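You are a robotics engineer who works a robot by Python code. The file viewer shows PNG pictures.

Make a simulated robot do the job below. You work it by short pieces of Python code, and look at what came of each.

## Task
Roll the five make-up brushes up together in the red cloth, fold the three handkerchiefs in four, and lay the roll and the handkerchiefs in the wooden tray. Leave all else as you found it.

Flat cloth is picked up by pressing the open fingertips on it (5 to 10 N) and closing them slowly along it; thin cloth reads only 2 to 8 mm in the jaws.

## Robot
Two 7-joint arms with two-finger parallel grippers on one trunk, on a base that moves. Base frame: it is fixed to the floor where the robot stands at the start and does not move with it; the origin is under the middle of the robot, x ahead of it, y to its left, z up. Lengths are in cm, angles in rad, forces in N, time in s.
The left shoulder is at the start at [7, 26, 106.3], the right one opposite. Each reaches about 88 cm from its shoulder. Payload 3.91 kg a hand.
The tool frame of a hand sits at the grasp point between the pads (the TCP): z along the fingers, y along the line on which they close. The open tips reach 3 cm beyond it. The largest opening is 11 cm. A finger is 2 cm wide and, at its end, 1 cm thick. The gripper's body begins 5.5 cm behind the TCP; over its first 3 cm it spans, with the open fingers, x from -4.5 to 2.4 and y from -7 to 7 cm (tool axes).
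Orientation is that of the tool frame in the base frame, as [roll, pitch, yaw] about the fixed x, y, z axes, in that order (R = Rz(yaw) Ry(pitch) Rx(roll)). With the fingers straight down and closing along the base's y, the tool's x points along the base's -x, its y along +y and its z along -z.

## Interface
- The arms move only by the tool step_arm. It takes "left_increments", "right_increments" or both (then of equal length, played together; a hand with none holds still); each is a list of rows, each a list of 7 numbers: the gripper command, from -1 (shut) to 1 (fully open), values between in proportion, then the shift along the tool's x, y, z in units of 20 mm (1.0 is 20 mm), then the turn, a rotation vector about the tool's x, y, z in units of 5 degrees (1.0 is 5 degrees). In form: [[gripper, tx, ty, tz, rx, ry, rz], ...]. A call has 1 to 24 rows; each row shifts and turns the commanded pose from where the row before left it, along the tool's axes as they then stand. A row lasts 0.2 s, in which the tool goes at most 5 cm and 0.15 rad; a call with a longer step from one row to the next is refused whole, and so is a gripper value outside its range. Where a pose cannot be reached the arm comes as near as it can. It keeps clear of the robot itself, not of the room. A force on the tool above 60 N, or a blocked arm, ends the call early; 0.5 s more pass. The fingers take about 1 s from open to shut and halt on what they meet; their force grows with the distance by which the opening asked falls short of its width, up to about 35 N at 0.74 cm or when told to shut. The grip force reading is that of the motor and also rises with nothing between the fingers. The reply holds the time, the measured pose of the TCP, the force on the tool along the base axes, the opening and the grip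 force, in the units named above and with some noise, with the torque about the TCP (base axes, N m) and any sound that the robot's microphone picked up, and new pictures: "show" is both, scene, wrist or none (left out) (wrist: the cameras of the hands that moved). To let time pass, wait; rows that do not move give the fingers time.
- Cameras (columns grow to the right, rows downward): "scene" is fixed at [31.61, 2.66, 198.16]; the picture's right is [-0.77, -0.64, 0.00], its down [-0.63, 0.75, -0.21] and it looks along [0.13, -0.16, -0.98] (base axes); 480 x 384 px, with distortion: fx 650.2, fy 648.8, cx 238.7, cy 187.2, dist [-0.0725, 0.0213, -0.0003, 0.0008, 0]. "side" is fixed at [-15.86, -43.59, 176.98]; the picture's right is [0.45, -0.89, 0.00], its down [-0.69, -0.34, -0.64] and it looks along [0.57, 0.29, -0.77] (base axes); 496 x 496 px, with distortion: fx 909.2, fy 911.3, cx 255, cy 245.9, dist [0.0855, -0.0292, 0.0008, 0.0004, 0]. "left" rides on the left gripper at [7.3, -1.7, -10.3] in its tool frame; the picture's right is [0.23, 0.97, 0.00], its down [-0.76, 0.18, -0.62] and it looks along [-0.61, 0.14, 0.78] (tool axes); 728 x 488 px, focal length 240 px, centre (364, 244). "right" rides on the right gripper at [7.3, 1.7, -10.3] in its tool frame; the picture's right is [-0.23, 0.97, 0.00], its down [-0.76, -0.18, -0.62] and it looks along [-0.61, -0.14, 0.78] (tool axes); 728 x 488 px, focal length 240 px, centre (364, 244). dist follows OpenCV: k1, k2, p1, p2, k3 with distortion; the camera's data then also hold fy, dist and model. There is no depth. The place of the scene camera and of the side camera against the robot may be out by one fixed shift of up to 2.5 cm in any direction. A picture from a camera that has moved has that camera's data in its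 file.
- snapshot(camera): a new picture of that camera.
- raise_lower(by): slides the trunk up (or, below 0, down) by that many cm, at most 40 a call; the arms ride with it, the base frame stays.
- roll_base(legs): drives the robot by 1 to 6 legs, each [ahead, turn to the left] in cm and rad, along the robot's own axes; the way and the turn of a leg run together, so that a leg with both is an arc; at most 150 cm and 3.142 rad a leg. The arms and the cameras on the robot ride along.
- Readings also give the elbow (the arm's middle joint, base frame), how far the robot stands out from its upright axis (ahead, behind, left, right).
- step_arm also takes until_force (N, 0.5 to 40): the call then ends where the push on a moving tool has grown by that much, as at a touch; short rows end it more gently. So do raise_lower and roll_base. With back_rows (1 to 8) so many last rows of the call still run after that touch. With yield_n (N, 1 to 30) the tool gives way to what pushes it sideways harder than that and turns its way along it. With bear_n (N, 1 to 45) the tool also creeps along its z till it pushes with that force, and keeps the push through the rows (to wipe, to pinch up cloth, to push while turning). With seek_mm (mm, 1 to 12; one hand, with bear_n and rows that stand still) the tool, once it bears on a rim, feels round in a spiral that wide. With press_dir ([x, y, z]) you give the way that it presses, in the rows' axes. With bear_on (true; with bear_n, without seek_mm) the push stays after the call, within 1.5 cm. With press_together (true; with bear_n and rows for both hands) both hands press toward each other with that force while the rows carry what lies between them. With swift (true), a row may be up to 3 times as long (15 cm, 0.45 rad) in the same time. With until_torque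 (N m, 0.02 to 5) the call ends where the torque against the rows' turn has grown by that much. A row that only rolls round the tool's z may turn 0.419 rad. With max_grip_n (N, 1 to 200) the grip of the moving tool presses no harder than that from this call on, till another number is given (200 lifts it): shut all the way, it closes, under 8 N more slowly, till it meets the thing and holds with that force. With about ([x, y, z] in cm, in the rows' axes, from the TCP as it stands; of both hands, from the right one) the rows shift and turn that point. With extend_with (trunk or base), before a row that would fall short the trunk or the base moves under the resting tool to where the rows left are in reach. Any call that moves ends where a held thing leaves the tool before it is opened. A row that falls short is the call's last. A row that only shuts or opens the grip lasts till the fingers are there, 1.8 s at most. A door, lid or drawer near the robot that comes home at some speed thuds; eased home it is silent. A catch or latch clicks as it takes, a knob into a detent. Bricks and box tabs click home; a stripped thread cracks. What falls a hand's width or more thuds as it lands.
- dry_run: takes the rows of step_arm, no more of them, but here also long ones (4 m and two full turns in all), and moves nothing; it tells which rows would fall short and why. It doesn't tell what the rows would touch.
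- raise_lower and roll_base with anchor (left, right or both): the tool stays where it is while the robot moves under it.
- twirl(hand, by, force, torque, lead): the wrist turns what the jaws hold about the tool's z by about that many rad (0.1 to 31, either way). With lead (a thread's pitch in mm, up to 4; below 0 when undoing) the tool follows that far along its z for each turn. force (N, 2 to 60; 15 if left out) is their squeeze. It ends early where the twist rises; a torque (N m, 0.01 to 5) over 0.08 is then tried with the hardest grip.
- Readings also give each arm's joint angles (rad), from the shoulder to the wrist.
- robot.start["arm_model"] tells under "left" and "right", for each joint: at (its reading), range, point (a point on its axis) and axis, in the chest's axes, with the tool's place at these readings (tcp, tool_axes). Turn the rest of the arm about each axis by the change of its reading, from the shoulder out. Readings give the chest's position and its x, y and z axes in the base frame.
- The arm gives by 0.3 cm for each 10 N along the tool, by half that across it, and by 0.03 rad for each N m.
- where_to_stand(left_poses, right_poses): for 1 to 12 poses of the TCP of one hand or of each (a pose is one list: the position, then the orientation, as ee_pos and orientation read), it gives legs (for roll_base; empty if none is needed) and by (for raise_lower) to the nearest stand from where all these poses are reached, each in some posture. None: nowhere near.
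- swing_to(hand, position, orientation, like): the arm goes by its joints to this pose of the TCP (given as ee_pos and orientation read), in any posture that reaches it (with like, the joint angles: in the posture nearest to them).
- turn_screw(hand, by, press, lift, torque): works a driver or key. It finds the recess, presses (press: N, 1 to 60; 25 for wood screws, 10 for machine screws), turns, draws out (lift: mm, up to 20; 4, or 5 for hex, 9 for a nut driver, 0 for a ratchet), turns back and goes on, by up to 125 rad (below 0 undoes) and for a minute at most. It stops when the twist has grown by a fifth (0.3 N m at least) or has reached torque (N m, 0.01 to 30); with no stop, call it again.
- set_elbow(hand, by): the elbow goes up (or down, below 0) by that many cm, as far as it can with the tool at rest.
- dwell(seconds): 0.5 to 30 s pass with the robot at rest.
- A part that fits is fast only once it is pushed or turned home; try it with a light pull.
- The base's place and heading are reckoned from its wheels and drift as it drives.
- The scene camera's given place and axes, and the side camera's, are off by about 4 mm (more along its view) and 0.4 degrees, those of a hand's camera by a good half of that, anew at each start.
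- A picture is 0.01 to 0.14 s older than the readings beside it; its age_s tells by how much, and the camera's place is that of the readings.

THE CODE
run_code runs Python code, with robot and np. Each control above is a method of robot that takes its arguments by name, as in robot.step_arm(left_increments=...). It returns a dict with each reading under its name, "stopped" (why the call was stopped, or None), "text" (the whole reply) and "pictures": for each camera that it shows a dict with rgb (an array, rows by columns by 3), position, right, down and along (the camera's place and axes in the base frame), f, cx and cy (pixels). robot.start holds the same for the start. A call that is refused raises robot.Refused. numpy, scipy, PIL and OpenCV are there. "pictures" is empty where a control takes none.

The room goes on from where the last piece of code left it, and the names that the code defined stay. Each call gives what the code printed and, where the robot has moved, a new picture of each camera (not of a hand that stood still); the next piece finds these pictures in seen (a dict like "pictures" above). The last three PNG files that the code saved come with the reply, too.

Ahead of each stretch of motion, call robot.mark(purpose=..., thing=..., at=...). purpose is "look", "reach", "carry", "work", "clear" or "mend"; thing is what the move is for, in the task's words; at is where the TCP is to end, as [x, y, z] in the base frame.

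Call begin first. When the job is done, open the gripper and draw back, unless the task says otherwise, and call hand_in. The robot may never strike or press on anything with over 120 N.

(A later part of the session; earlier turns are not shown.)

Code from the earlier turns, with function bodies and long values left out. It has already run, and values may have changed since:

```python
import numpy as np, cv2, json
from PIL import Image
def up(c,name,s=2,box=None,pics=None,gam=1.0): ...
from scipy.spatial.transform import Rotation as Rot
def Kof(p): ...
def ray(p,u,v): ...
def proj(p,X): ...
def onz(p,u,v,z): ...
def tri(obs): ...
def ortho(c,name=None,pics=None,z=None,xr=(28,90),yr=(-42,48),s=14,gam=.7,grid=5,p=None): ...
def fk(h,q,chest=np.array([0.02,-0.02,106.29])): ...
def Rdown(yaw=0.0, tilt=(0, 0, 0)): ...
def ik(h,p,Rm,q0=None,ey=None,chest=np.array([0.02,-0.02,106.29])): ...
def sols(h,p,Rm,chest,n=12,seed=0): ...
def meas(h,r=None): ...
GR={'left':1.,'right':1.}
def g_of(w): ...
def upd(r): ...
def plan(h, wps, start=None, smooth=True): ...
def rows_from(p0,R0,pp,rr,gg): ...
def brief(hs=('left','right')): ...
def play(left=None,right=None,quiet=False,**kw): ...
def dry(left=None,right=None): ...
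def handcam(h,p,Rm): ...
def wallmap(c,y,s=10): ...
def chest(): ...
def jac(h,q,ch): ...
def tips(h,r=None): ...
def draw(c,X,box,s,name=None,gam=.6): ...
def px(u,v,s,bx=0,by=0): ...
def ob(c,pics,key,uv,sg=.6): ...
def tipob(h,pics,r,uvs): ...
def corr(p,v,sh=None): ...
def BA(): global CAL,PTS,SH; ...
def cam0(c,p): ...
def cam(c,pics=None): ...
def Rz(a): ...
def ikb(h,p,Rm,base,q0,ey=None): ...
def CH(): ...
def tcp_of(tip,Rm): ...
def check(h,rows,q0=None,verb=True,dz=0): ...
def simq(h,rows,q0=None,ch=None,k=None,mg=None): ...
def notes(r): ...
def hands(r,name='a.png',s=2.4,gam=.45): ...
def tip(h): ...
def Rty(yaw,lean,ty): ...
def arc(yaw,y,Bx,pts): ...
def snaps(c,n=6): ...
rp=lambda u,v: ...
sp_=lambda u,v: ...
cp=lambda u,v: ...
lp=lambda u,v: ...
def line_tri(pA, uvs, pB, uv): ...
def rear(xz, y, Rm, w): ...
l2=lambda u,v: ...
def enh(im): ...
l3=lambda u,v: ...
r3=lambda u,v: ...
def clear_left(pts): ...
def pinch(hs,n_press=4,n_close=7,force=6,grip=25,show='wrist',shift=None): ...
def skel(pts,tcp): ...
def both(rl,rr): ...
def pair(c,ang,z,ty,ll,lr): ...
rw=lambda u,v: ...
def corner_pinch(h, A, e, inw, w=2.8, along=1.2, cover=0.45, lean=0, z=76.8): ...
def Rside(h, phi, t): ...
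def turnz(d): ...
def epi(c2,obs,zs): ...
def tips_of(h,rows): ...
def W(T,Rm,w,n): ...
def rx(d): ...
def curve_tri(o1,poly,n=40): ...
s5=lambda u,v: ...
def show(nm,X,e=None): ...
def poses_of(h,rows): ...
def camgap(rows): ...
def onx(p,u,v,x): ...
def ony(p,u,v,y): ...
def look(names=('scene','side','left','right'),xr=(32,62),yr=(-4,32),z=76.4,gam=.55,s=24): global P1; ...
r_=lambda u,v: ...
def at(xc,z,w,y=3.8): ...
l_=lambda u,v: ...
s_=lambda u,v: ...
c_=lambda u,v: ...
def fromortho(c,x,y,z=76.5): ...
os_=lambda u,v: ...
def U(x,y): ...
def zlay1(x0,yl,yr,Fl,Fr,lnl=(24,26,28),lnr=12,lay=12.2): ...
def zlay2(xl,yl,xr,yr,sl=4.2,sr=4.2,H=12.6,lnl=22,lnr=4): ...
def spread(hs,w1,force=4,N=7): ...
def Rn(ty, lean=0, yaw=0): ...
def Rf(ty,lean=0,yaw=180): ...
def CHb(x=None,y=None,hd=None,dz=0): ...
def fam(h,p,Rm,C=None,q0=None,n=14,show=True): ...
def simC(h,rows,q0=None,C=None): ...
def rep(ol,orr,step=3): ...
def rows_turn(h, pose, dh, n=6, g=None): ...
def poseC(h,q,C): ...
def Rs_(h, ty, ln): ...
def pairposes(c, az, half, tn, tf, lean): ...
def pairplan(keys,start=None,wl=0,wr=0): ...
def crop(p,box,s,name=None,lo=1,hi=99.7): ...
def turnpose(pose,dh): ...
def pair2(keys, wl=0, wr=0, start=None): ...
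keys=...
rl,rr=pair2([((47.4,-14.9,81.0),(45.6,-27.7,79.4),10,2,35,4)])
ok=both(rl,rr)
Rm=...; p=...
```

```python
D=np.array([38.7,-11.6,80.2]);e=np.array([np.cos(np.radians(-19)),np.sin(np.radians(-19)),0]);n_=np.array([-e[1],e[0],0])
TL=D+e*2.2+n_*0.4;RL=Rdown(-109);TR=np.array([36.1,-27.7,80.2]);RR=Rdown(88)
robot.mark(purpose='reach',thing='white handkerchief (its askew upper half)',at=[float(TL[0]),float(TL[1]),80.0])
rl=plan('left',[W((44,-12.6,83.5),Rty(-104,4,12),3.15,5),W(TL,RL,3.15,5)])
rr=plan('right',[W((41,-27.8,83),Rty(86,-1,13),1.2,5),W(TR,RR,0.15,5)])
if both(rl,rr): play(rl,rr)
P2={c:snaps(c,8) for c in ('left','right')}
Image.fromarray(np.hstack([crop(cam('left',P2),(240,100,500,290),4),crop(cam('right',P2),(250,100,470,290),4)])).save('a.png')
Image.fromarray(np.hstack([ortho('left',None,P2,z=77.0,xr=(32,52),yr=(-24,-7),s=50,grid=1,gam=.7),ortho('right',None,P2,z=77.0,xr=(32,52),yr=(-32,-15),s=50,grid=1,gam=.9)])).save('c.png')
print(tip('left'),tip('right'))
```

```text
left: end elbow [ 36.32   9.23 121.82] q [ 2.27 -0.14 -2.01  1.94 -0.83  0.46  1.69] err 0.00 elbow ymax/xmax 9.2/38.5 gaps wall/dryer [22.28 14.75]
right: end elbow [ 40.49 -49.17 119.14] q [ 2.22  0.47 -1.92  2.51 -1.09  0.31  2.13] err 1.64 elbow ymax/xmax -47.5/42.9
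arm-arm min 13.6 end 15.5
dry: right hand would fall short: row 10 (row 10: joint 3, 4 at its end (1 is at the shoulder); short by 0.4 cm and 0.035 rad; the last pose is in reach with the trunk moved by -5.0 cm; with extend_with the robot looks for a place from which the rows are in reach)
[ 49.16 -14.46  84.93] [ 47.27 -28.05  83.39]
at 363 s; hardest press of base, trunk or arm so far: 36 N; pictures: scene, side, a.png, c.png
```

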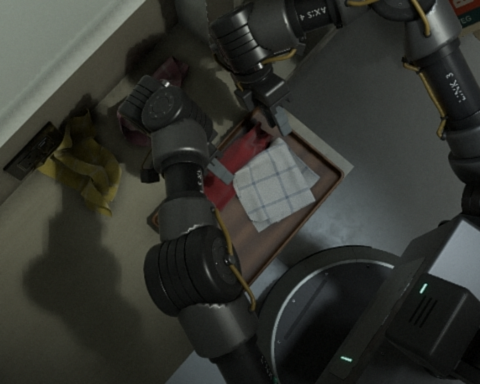

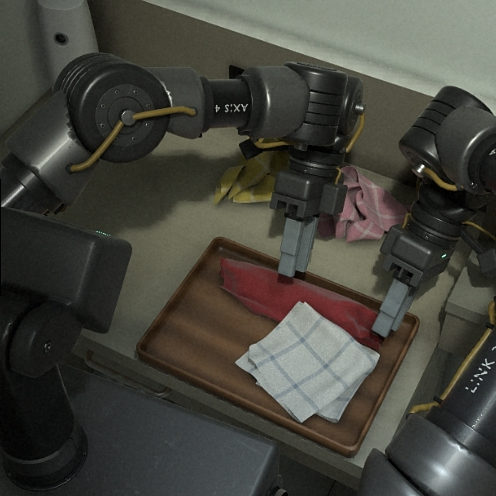

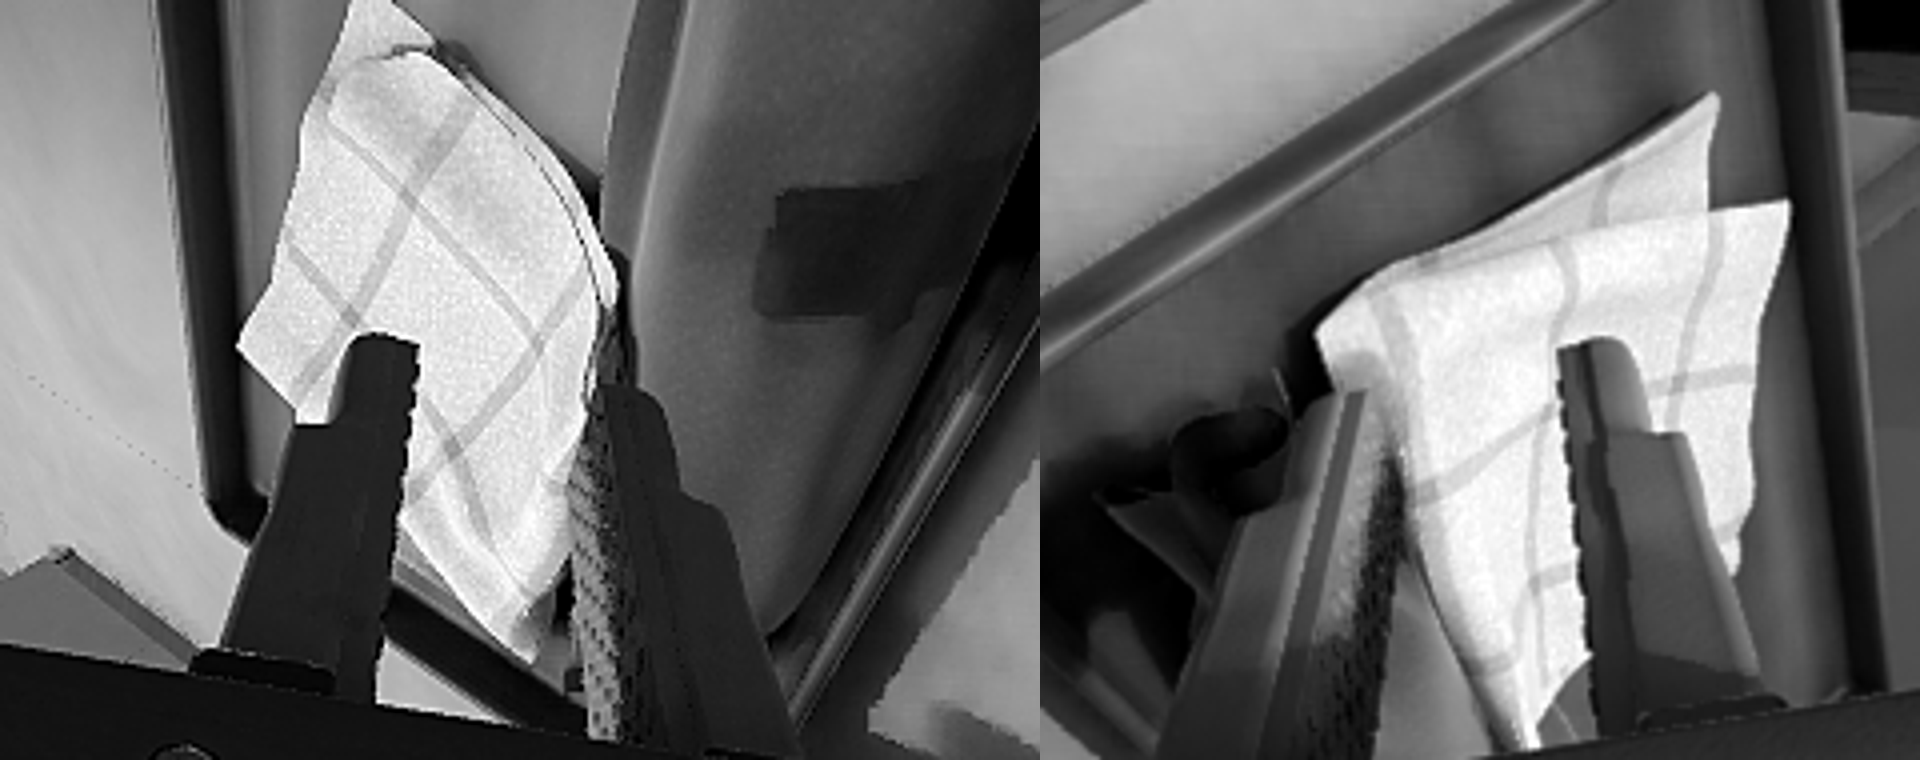

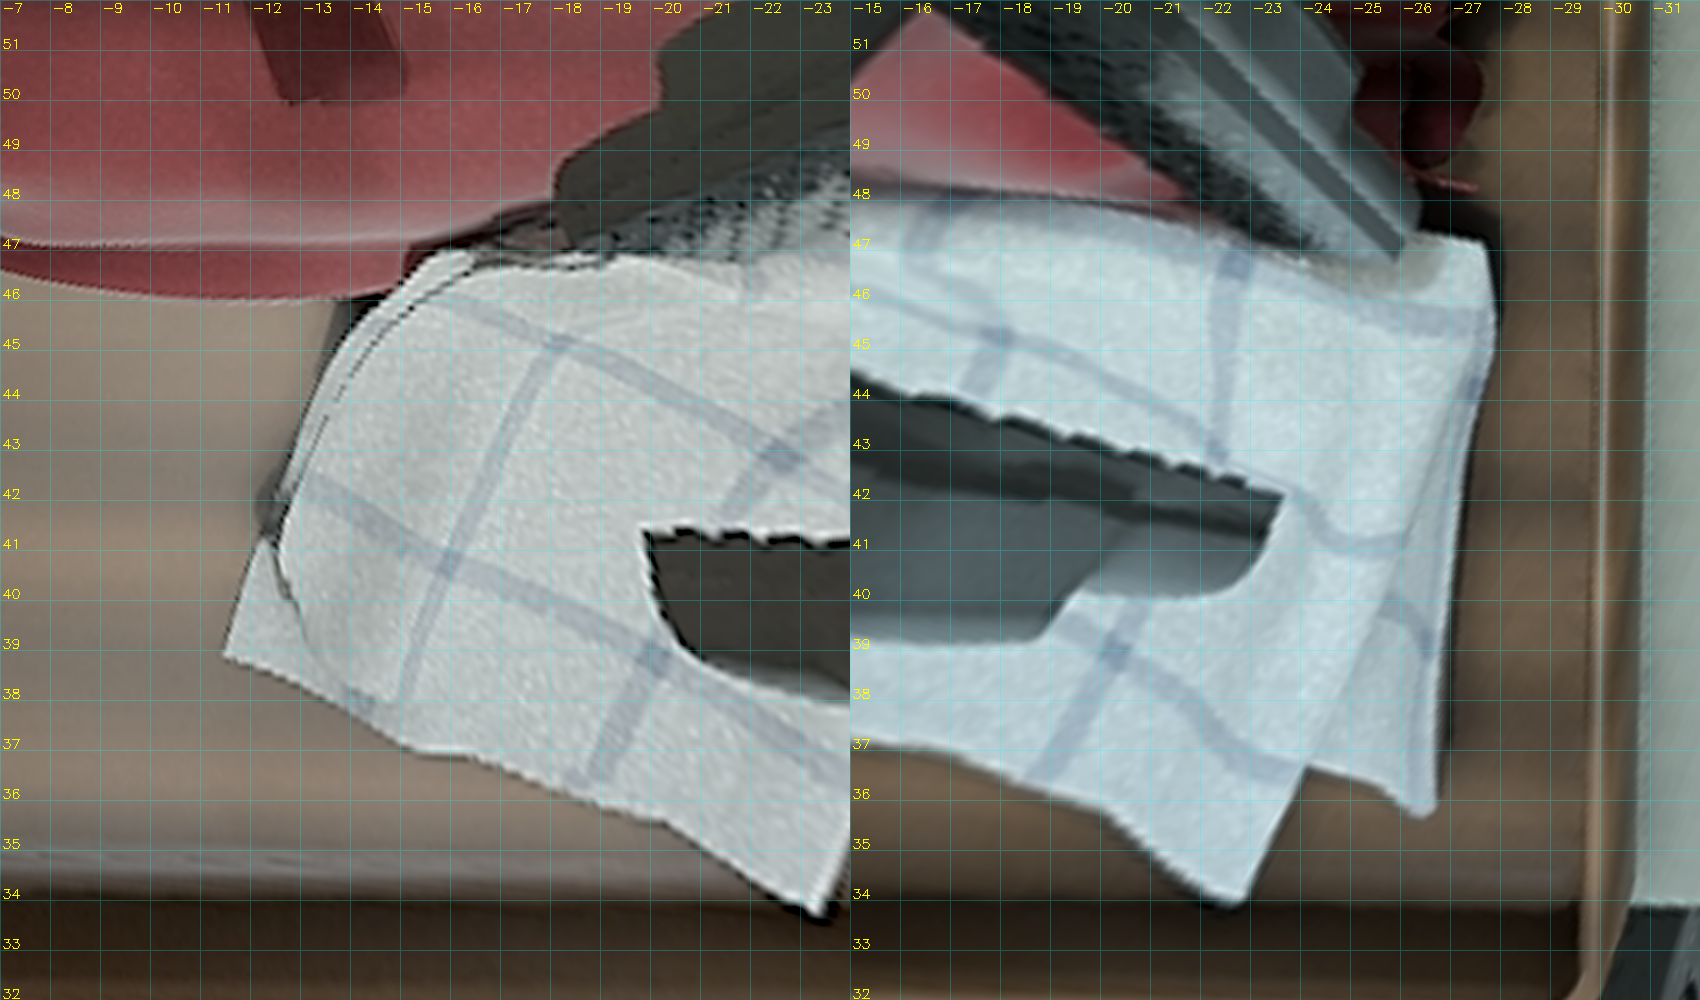

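```python
D=np.array([38.8,-11.6,79.6]);TL=D+e*2.2+n_*0.4;TR=np.array([36.3,-27.6,79.6]);RR=Rty(88,0,11)
rl=plan('left',[W((44,-12.6,83.3),Rty(-104,4,12),3.15,5),W(TL,RL,3.15,5)])
rr=plan('right',[W((41,-27.8,82.6),Rty(86,-1,20),1.2,5),W(TR,RR,0.0,5)])
if both(rl,rr): play(rl,rr)
P2={c:snaps(c,8) for c in ('left','right')}
Image.fromarray(np.hstack([crop(cam('left',P2),(240,100,500,290),4),crop(cam('right',P2),(250,100,470,290),4)])).save('a.png')
Image.fromarray(np.hstack([ortho('left',None,P2,z=77.0,xr=(32,52),yr=(-24,-7),s=50,grid=1,gam=.7),ortho('right',None,P2,z=77.0,xr=(32,52),yr=(-32,-15),s=50,grid=1,gam=.9)])).save('c.png')
print(tip('left'),tip('right'))
```

```text
left: end elbow [ 36.6    9.09 121.41] q [ 2.26 -0.14 -2.01  1.94 -0.82  0.45  1.69] err 0.00 elbow ymax/xmax 9.1/38.5 gaps wall/dryer [22.33 14.81]
right: end elbow [ 41.23 -50.71 116.94] q [ 2.16  0.51 -1.94  2.41 -1.07  0.46  2.01] err 0.00 elbow ymax/xmax -47.0/43.1
arm-arm min 13.4 end 15.7
dry: every row is in reach
left pos [ 40.94 -11.94  82.65] F [ 0.5  0.2 -0.1] w 3.23 gf 0.0 elb [ 36.4   9.1 121.7] q [ 2.27 -0.14 -2.02  1.95 -0.8   0.46  1.7 ]
right pos [ 36.93 -27.63  82.47] F [ 0.4  0.1 -0.4] w 0.0 gf 2.1 elb [ 41.4 -50.9 116.5] q [ 2.14  0.52 -1.92  2.42 -1.09  0.46  2.01]
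[ 40.94 -11.95  79.65] [ 36.38 -27.63  79.52]
at 366 s; hardest press of base, trunk or arm so far: 36 N; pictures: scene, right, left, side, a.png, c.png
```

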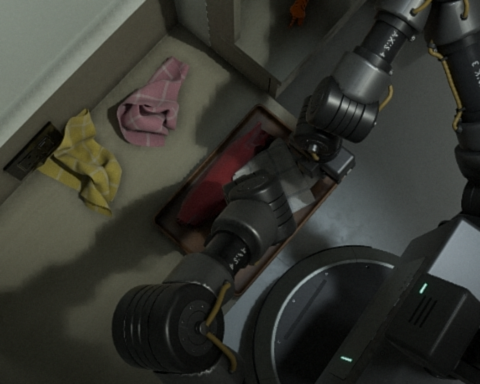

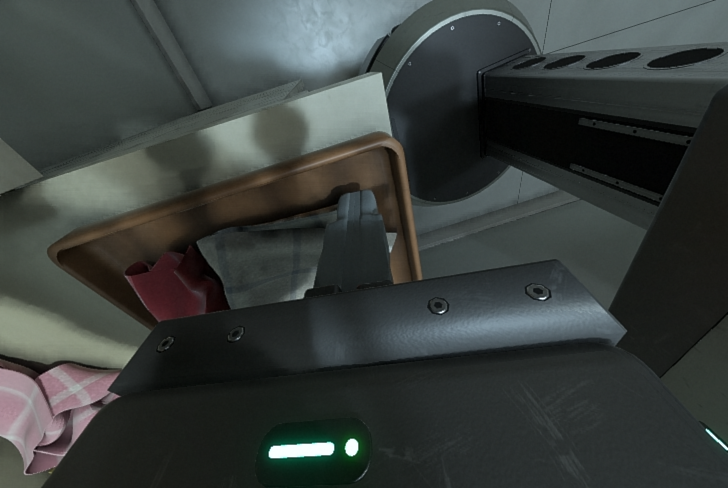

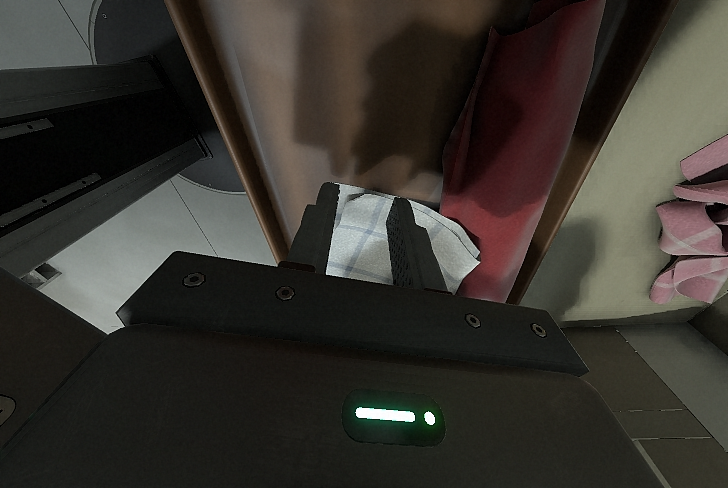

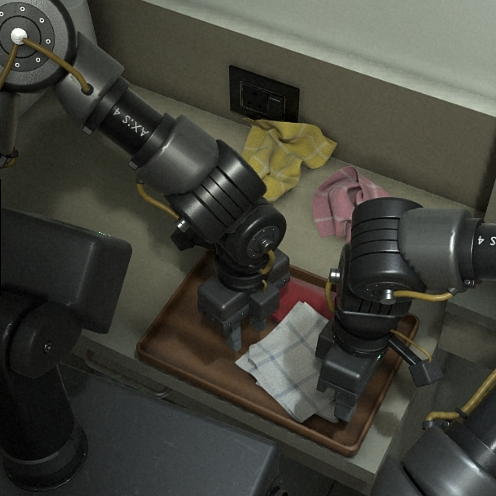

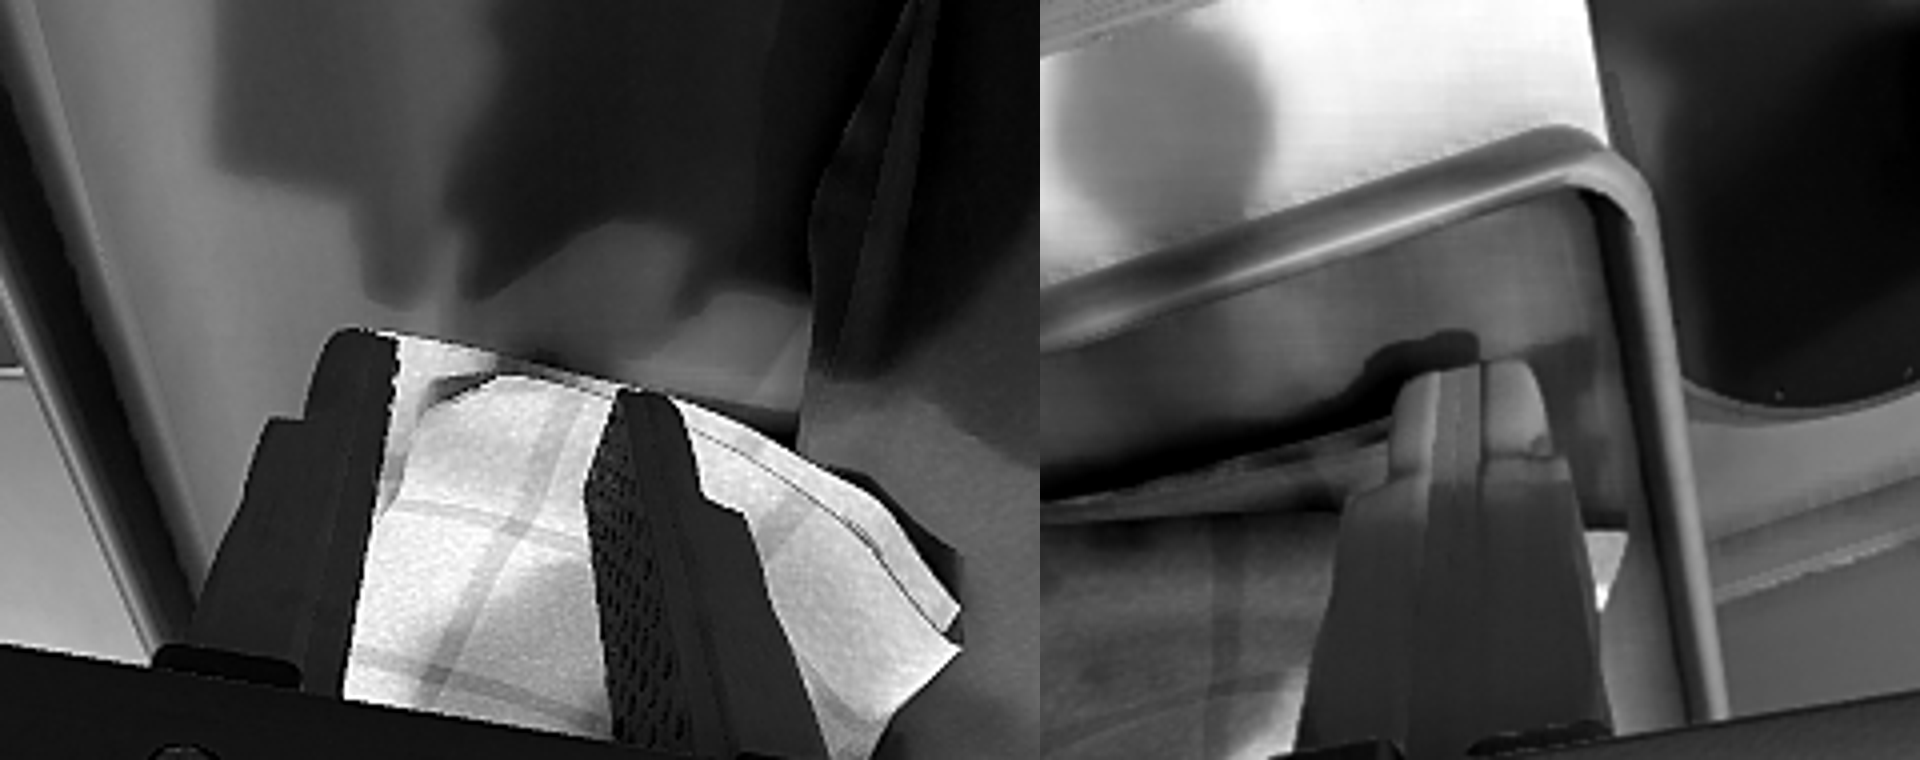

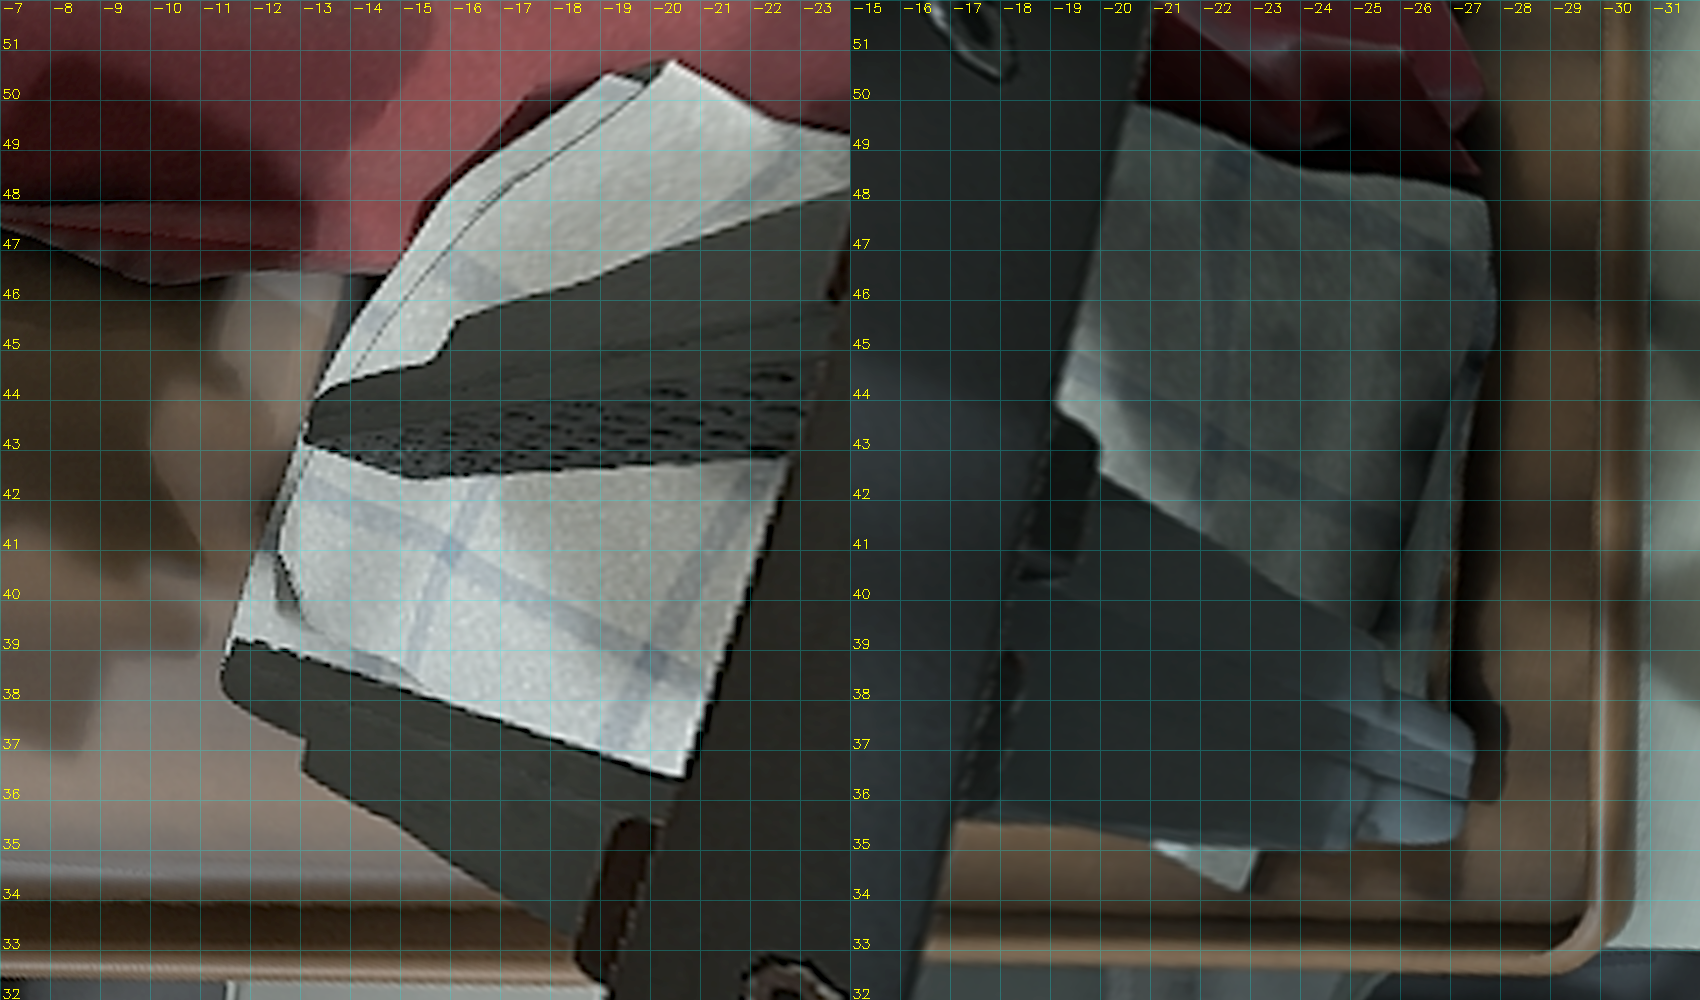

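```python
rl=plan('left',[W((40.9,-12.0,77.5),RL,3.15,4)]);rr=plan('right',[W((36.05,-27.45,77.6),RR,0,4)])
if both(rl,rr):
    play(rl,rr)
    robot.mark(purpose='work',thing='white handkerchief (squaring its upper half)',at=[38.0,-14.1,80.0])
    play([[GR['left'],0,0,0,0,0,0] for _ in range(4)],[[GR['right'],0,0,0,0,0,0] for _ in range(4)],bear_n=5)
P2={c:snaps(c,8) for c in ('left','right')}
Image.fromarray(np.hstack([crop(cam('left',P2),(240,100,500,290),4),crop(cam('right',P2),(200,100,420,290),4)])).save('a.png')
print(tip('left'),tip('right'))
```

```text
left: end elbow [ 37.27   8.43 120.25] q [ 2.23 -0.16 -2.05  1.95 -0.8   0.41  1.7 ] err 0.00 elbow ymax/xmax 8.9/37.3 gaps wall/dryer [22.38 14.99]
right: end elbow [ 42.38 -50.2  115.21] q [ 2.1   0.5  -1.94  2.43 -1.08  0.4   2.02] err 0.00 elbow ymax/xmax -50.2/42.4
arm-arm min 15.5 end 15.5
dry: every row is in reach
left pos [ 40.92 -11.96  80.47] F [ 0.8  0.2 -0.2] w 3.23 gf 0.0 elb [ 37.3   8.4 120.3] q [ 2.23 -0.16 -2.05  1.95 -0.8   0.4   1.7 ]
right pos [ 36.51 -27.45  80.52] F [ 0.2 -0.4 -0.2] w 0.0 gf 2.1 elb [ 42.5 -50.1 115. ] q [ 2.09  0.5  -1.94  2.43 -1.09  0.4   2.03]
left pos [ 40.95 -12.    79.8 ] F [ 0.9  0.1 -0.1] w 3.23 gf 0.1 elb [ 37.5   8.2 119.8] q [ 2.21 -0.17 -2.05  1.95 -0.8   0.39  1.7 ]
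right pos [ 36.39 -27.43  79.9 ] F [ 0.   0.  -0.5] w 0.0 gf 2.0 elb [ 42.8 -50.  114.6] q [ 2.07  0.49 -1.94  2.43 -1.09  0.38  2.03]
[ 40.97 -11.99  76.8 ] [ 35.81 -27.44  76.96]
at 369 s; hardest press of base, trunk or arm so far: 36 N; pictures: scene, right, left, side, a.png
```

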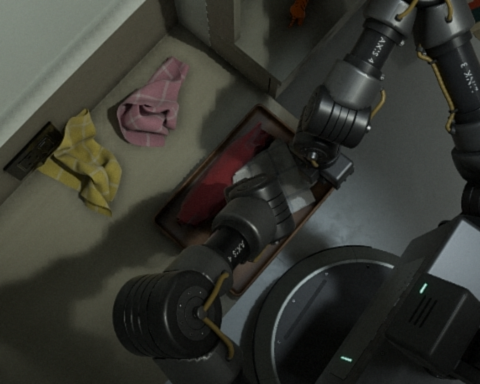

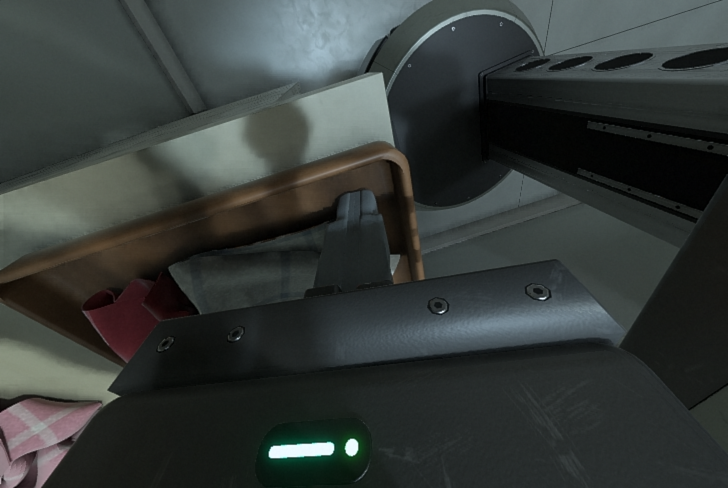

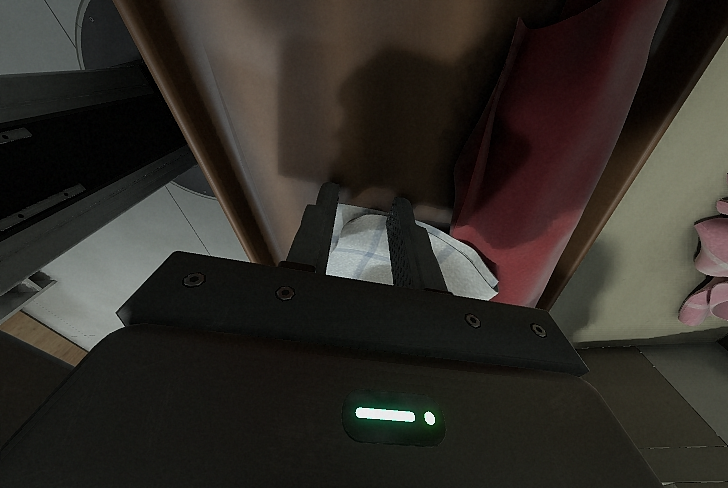

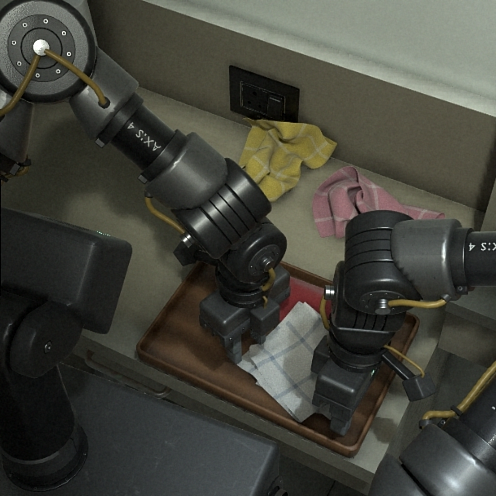

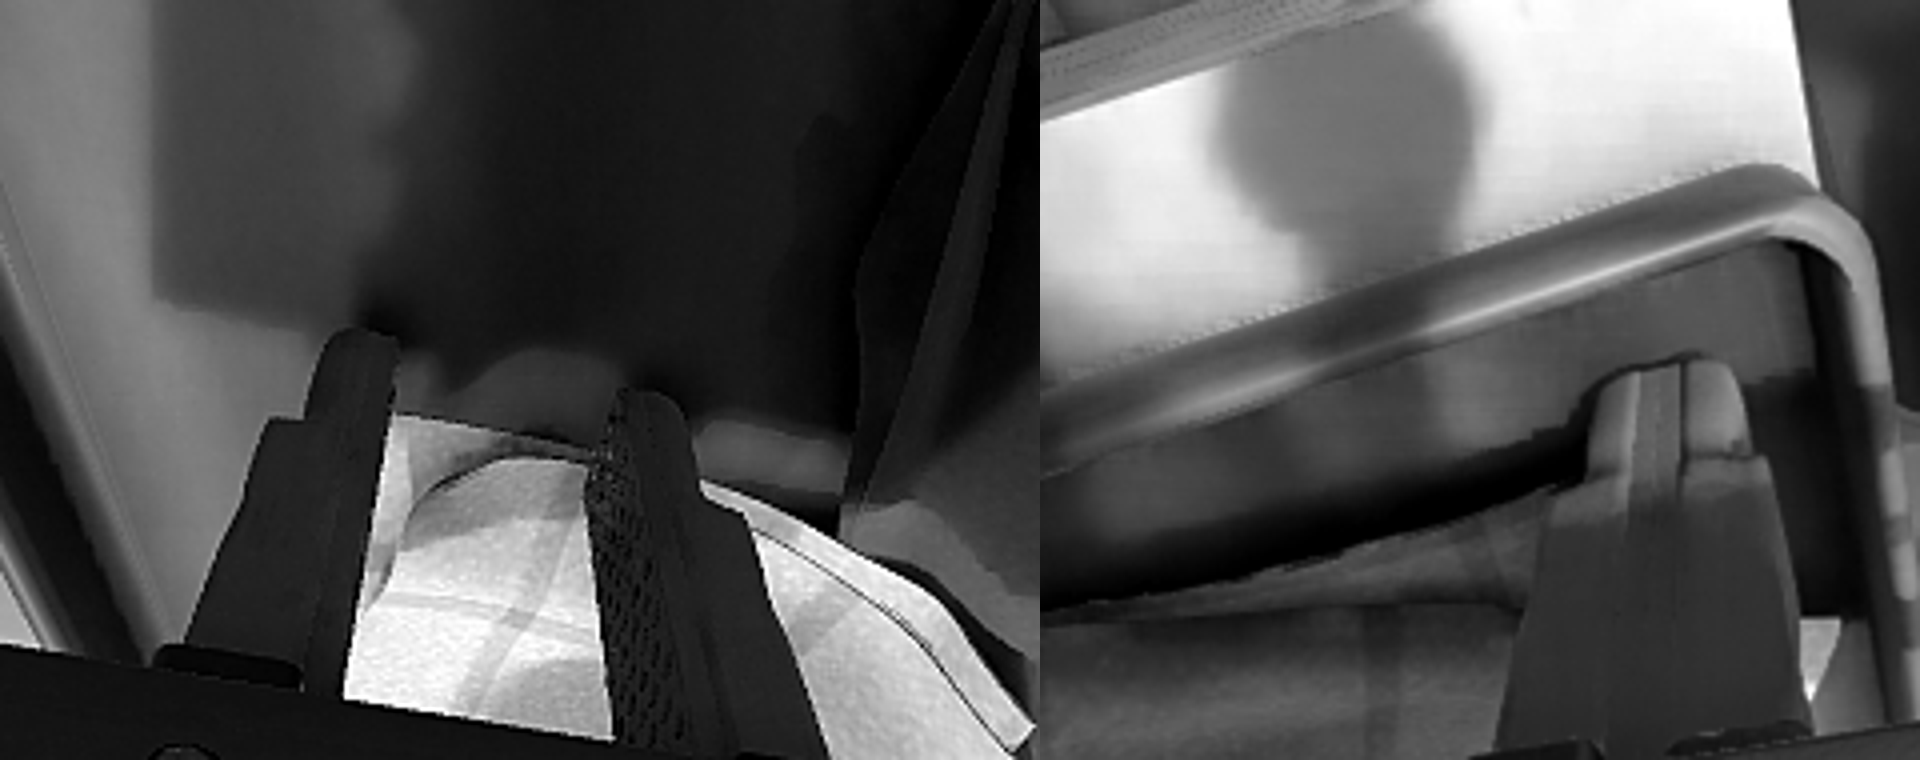

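```python
rl=plan('left',[W(tip('left')+[-0.1,-0.27,0],RL,3.15,2)]);rr=plan('right',[W(tip('right')+[0.25,0.35,0],RR,0,2)])
rl+=[[rl[-1][0],0,0,0,0,0,0] for _ in range(4)];rr+=[[-1,0,0,0,0,0,0] for _ in range(4)]
play(rl,rr,bear_n=5)
P2={c:snaps(c,8) for c in ('left','right')}
Image.fromarray(np.hstack([crop(cam('left',P2),(240,100,500,290),4),crop(cam('right',P2),(200,100,420,290),4)])).save('a.png')
print(tip('left'),tip('right'))
```

```text
left pos [ 40.88 -12.22  79.66] F [-0.7  1.   5.5] w 3.1 gf 0.4 elb [ 37.7   8.1 119.5] q [ 2.21 -0.17 -2.05  1.94 -0.8   0.39  1.7 ]
right pos [ 36.58 -27.11  79.76] F [-0.7  0.1  2.8] w 0.0 gf 1.9 elb [ 43.  -49.7 114.4] q [ 2.07  0.49 -1.94  2.42 -1.09  0.38  2.03]
[ 40.88 -12.23  76.66] [ 36.   -27.12  76.82]
at 371 s; hardest press of base, trunk or arm so far: 36 N; pictures: scene, right, side, a.png
```

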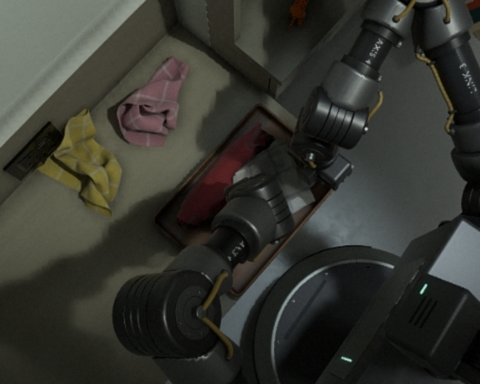

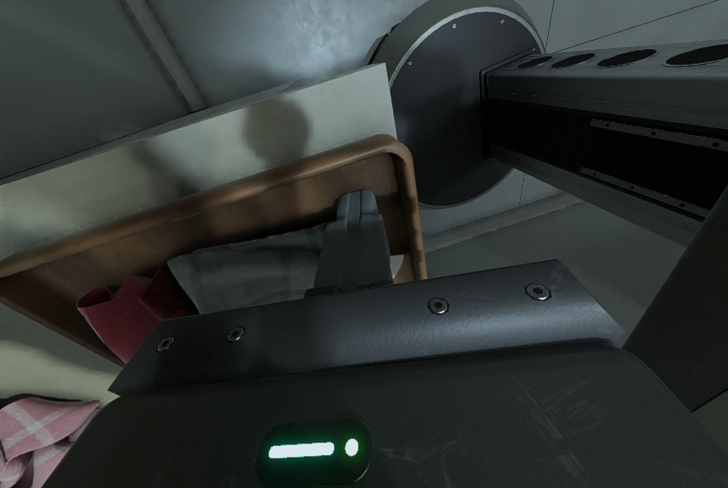

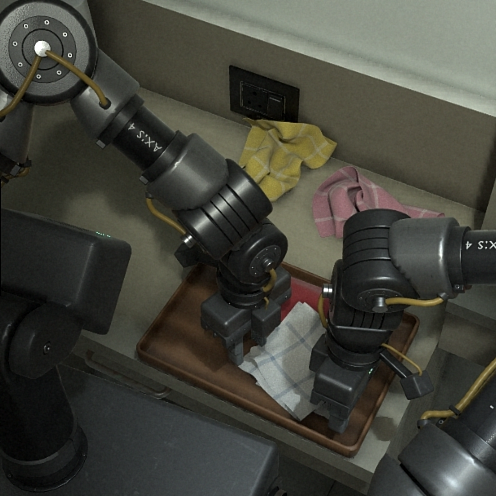

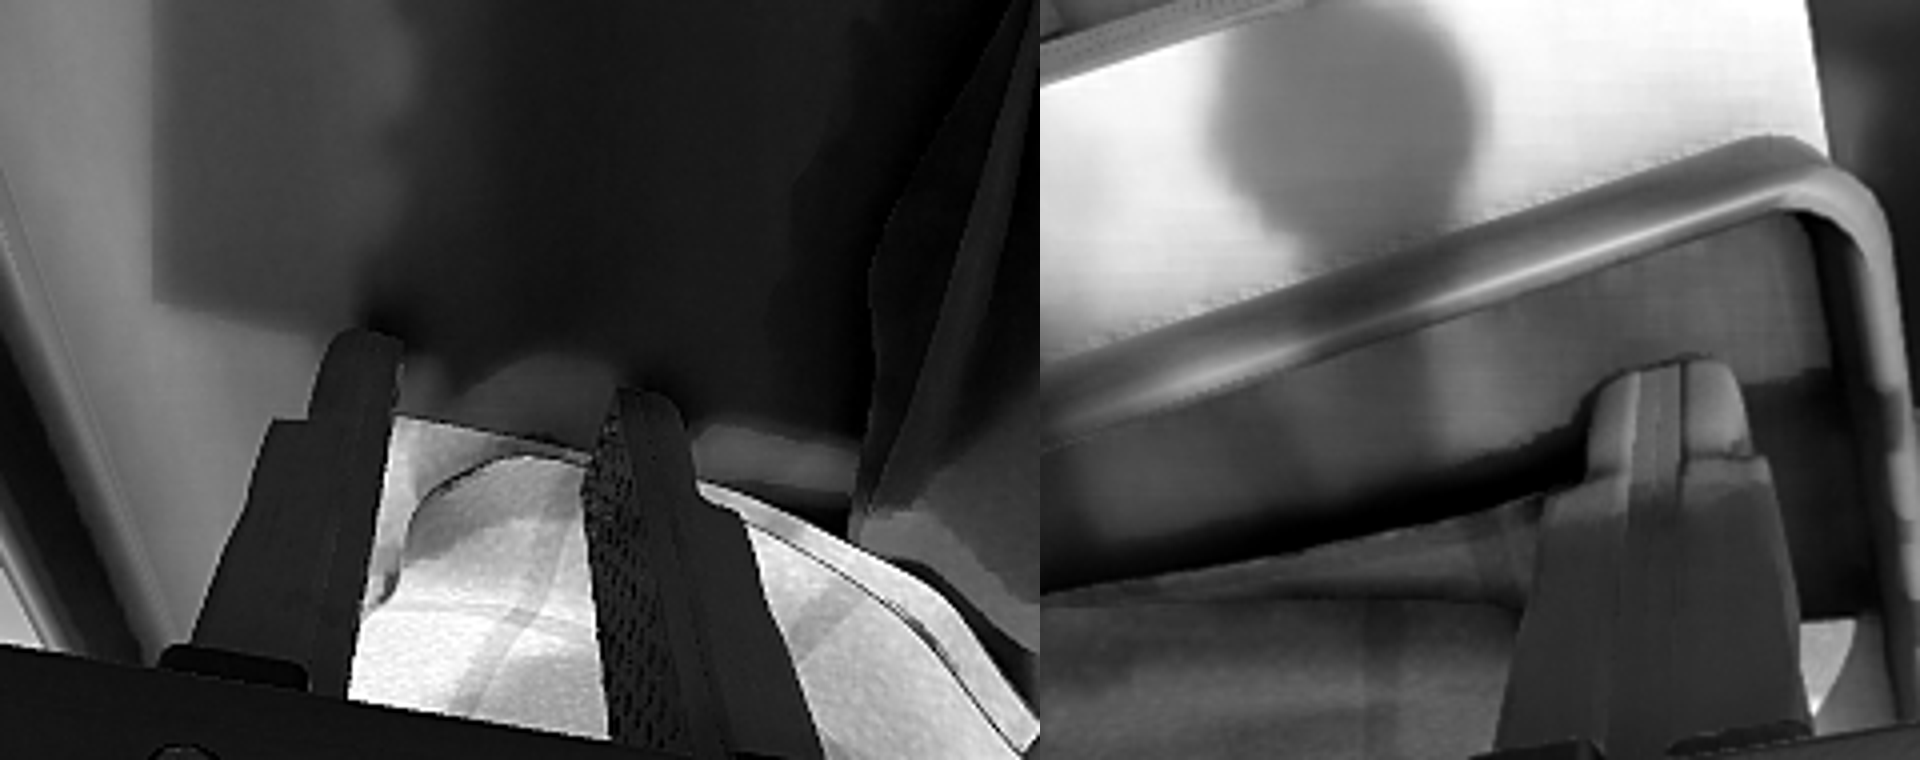

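```python
O=np.array([47.3,-27.8,0]);TL=tip('left');RL=meas('left')[1];TR=tip('right');RR=meas('right')[1]
wl=[]
for a,dx in((4,0.2),(8,0.4),(12,0.55)):
    Z=Rot.from_euler('z',a,degrees=True).as_matrix();wl.append(W(O+Z@(TL-O)+[dx,0,0],Z@RL,3.15,3))
rl=plan('left',wl);rr=plan('right',[W(TR+[0.5,-0.2,0],RR,0,9)])
if both(rl,rr): play(rl,rr,bear_n=5)
P2={c:snaps(c,8) for c in ('left','right','side')}
Image.fromarray(np.hstack([crop(cam('left',P2),(240,100,500,290),4),crop(cam('right',P2),(200,100,420,290),4)])).save('a.png')
crop(cam('side',P2),(200,270,400,450),5,'b.png')
print(tip('left'),tip('right'))
```

```text
left: end elbow [ 37.81   7.04 118.85] q [ 2.18 -0.2  -1.96  1.98 -0.86  0.36  1.98] err 0.00 elbow ymax/xmax 8.2/37.8 gaps wall/dryer [22.6  15.48]
right: end elbow [ 42.8  -49.9  114.48] q [ 2.07  0.49 -1.95  2.4  -1.09  0.38  2.  ] err 0.00 elbow ymax/xmax -49.7/42.9
arm-arm min 13.4 end 13.4
dry: every row is in reach
left pos [ 38.33 -13.93  79.65] F [1.7 0.7 4.4] w 3.14 gf 0.7 elb [ 37.6   6.7 119.2] q [ 2.2  -0.21 -1.98  1.98 -0.84  0.36  1.99]
right pos [ 36.99 -27.28  79.74] F [-0.9  0.6  5.5] w 0.0 gf 1.9 elb [ 42.9 -50.1 114.2] q [ 2.06  0.5  -1.94  2.41 -1.09  0.38  2.  ]
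[ 38.35 -13.94  76.65] [ 36.41 -27.28  76.8 ]
at 373 s; hardest press of base, trunk or arm so far: 36 N; pictures: scene, right, left, side, a.png, b.png
```

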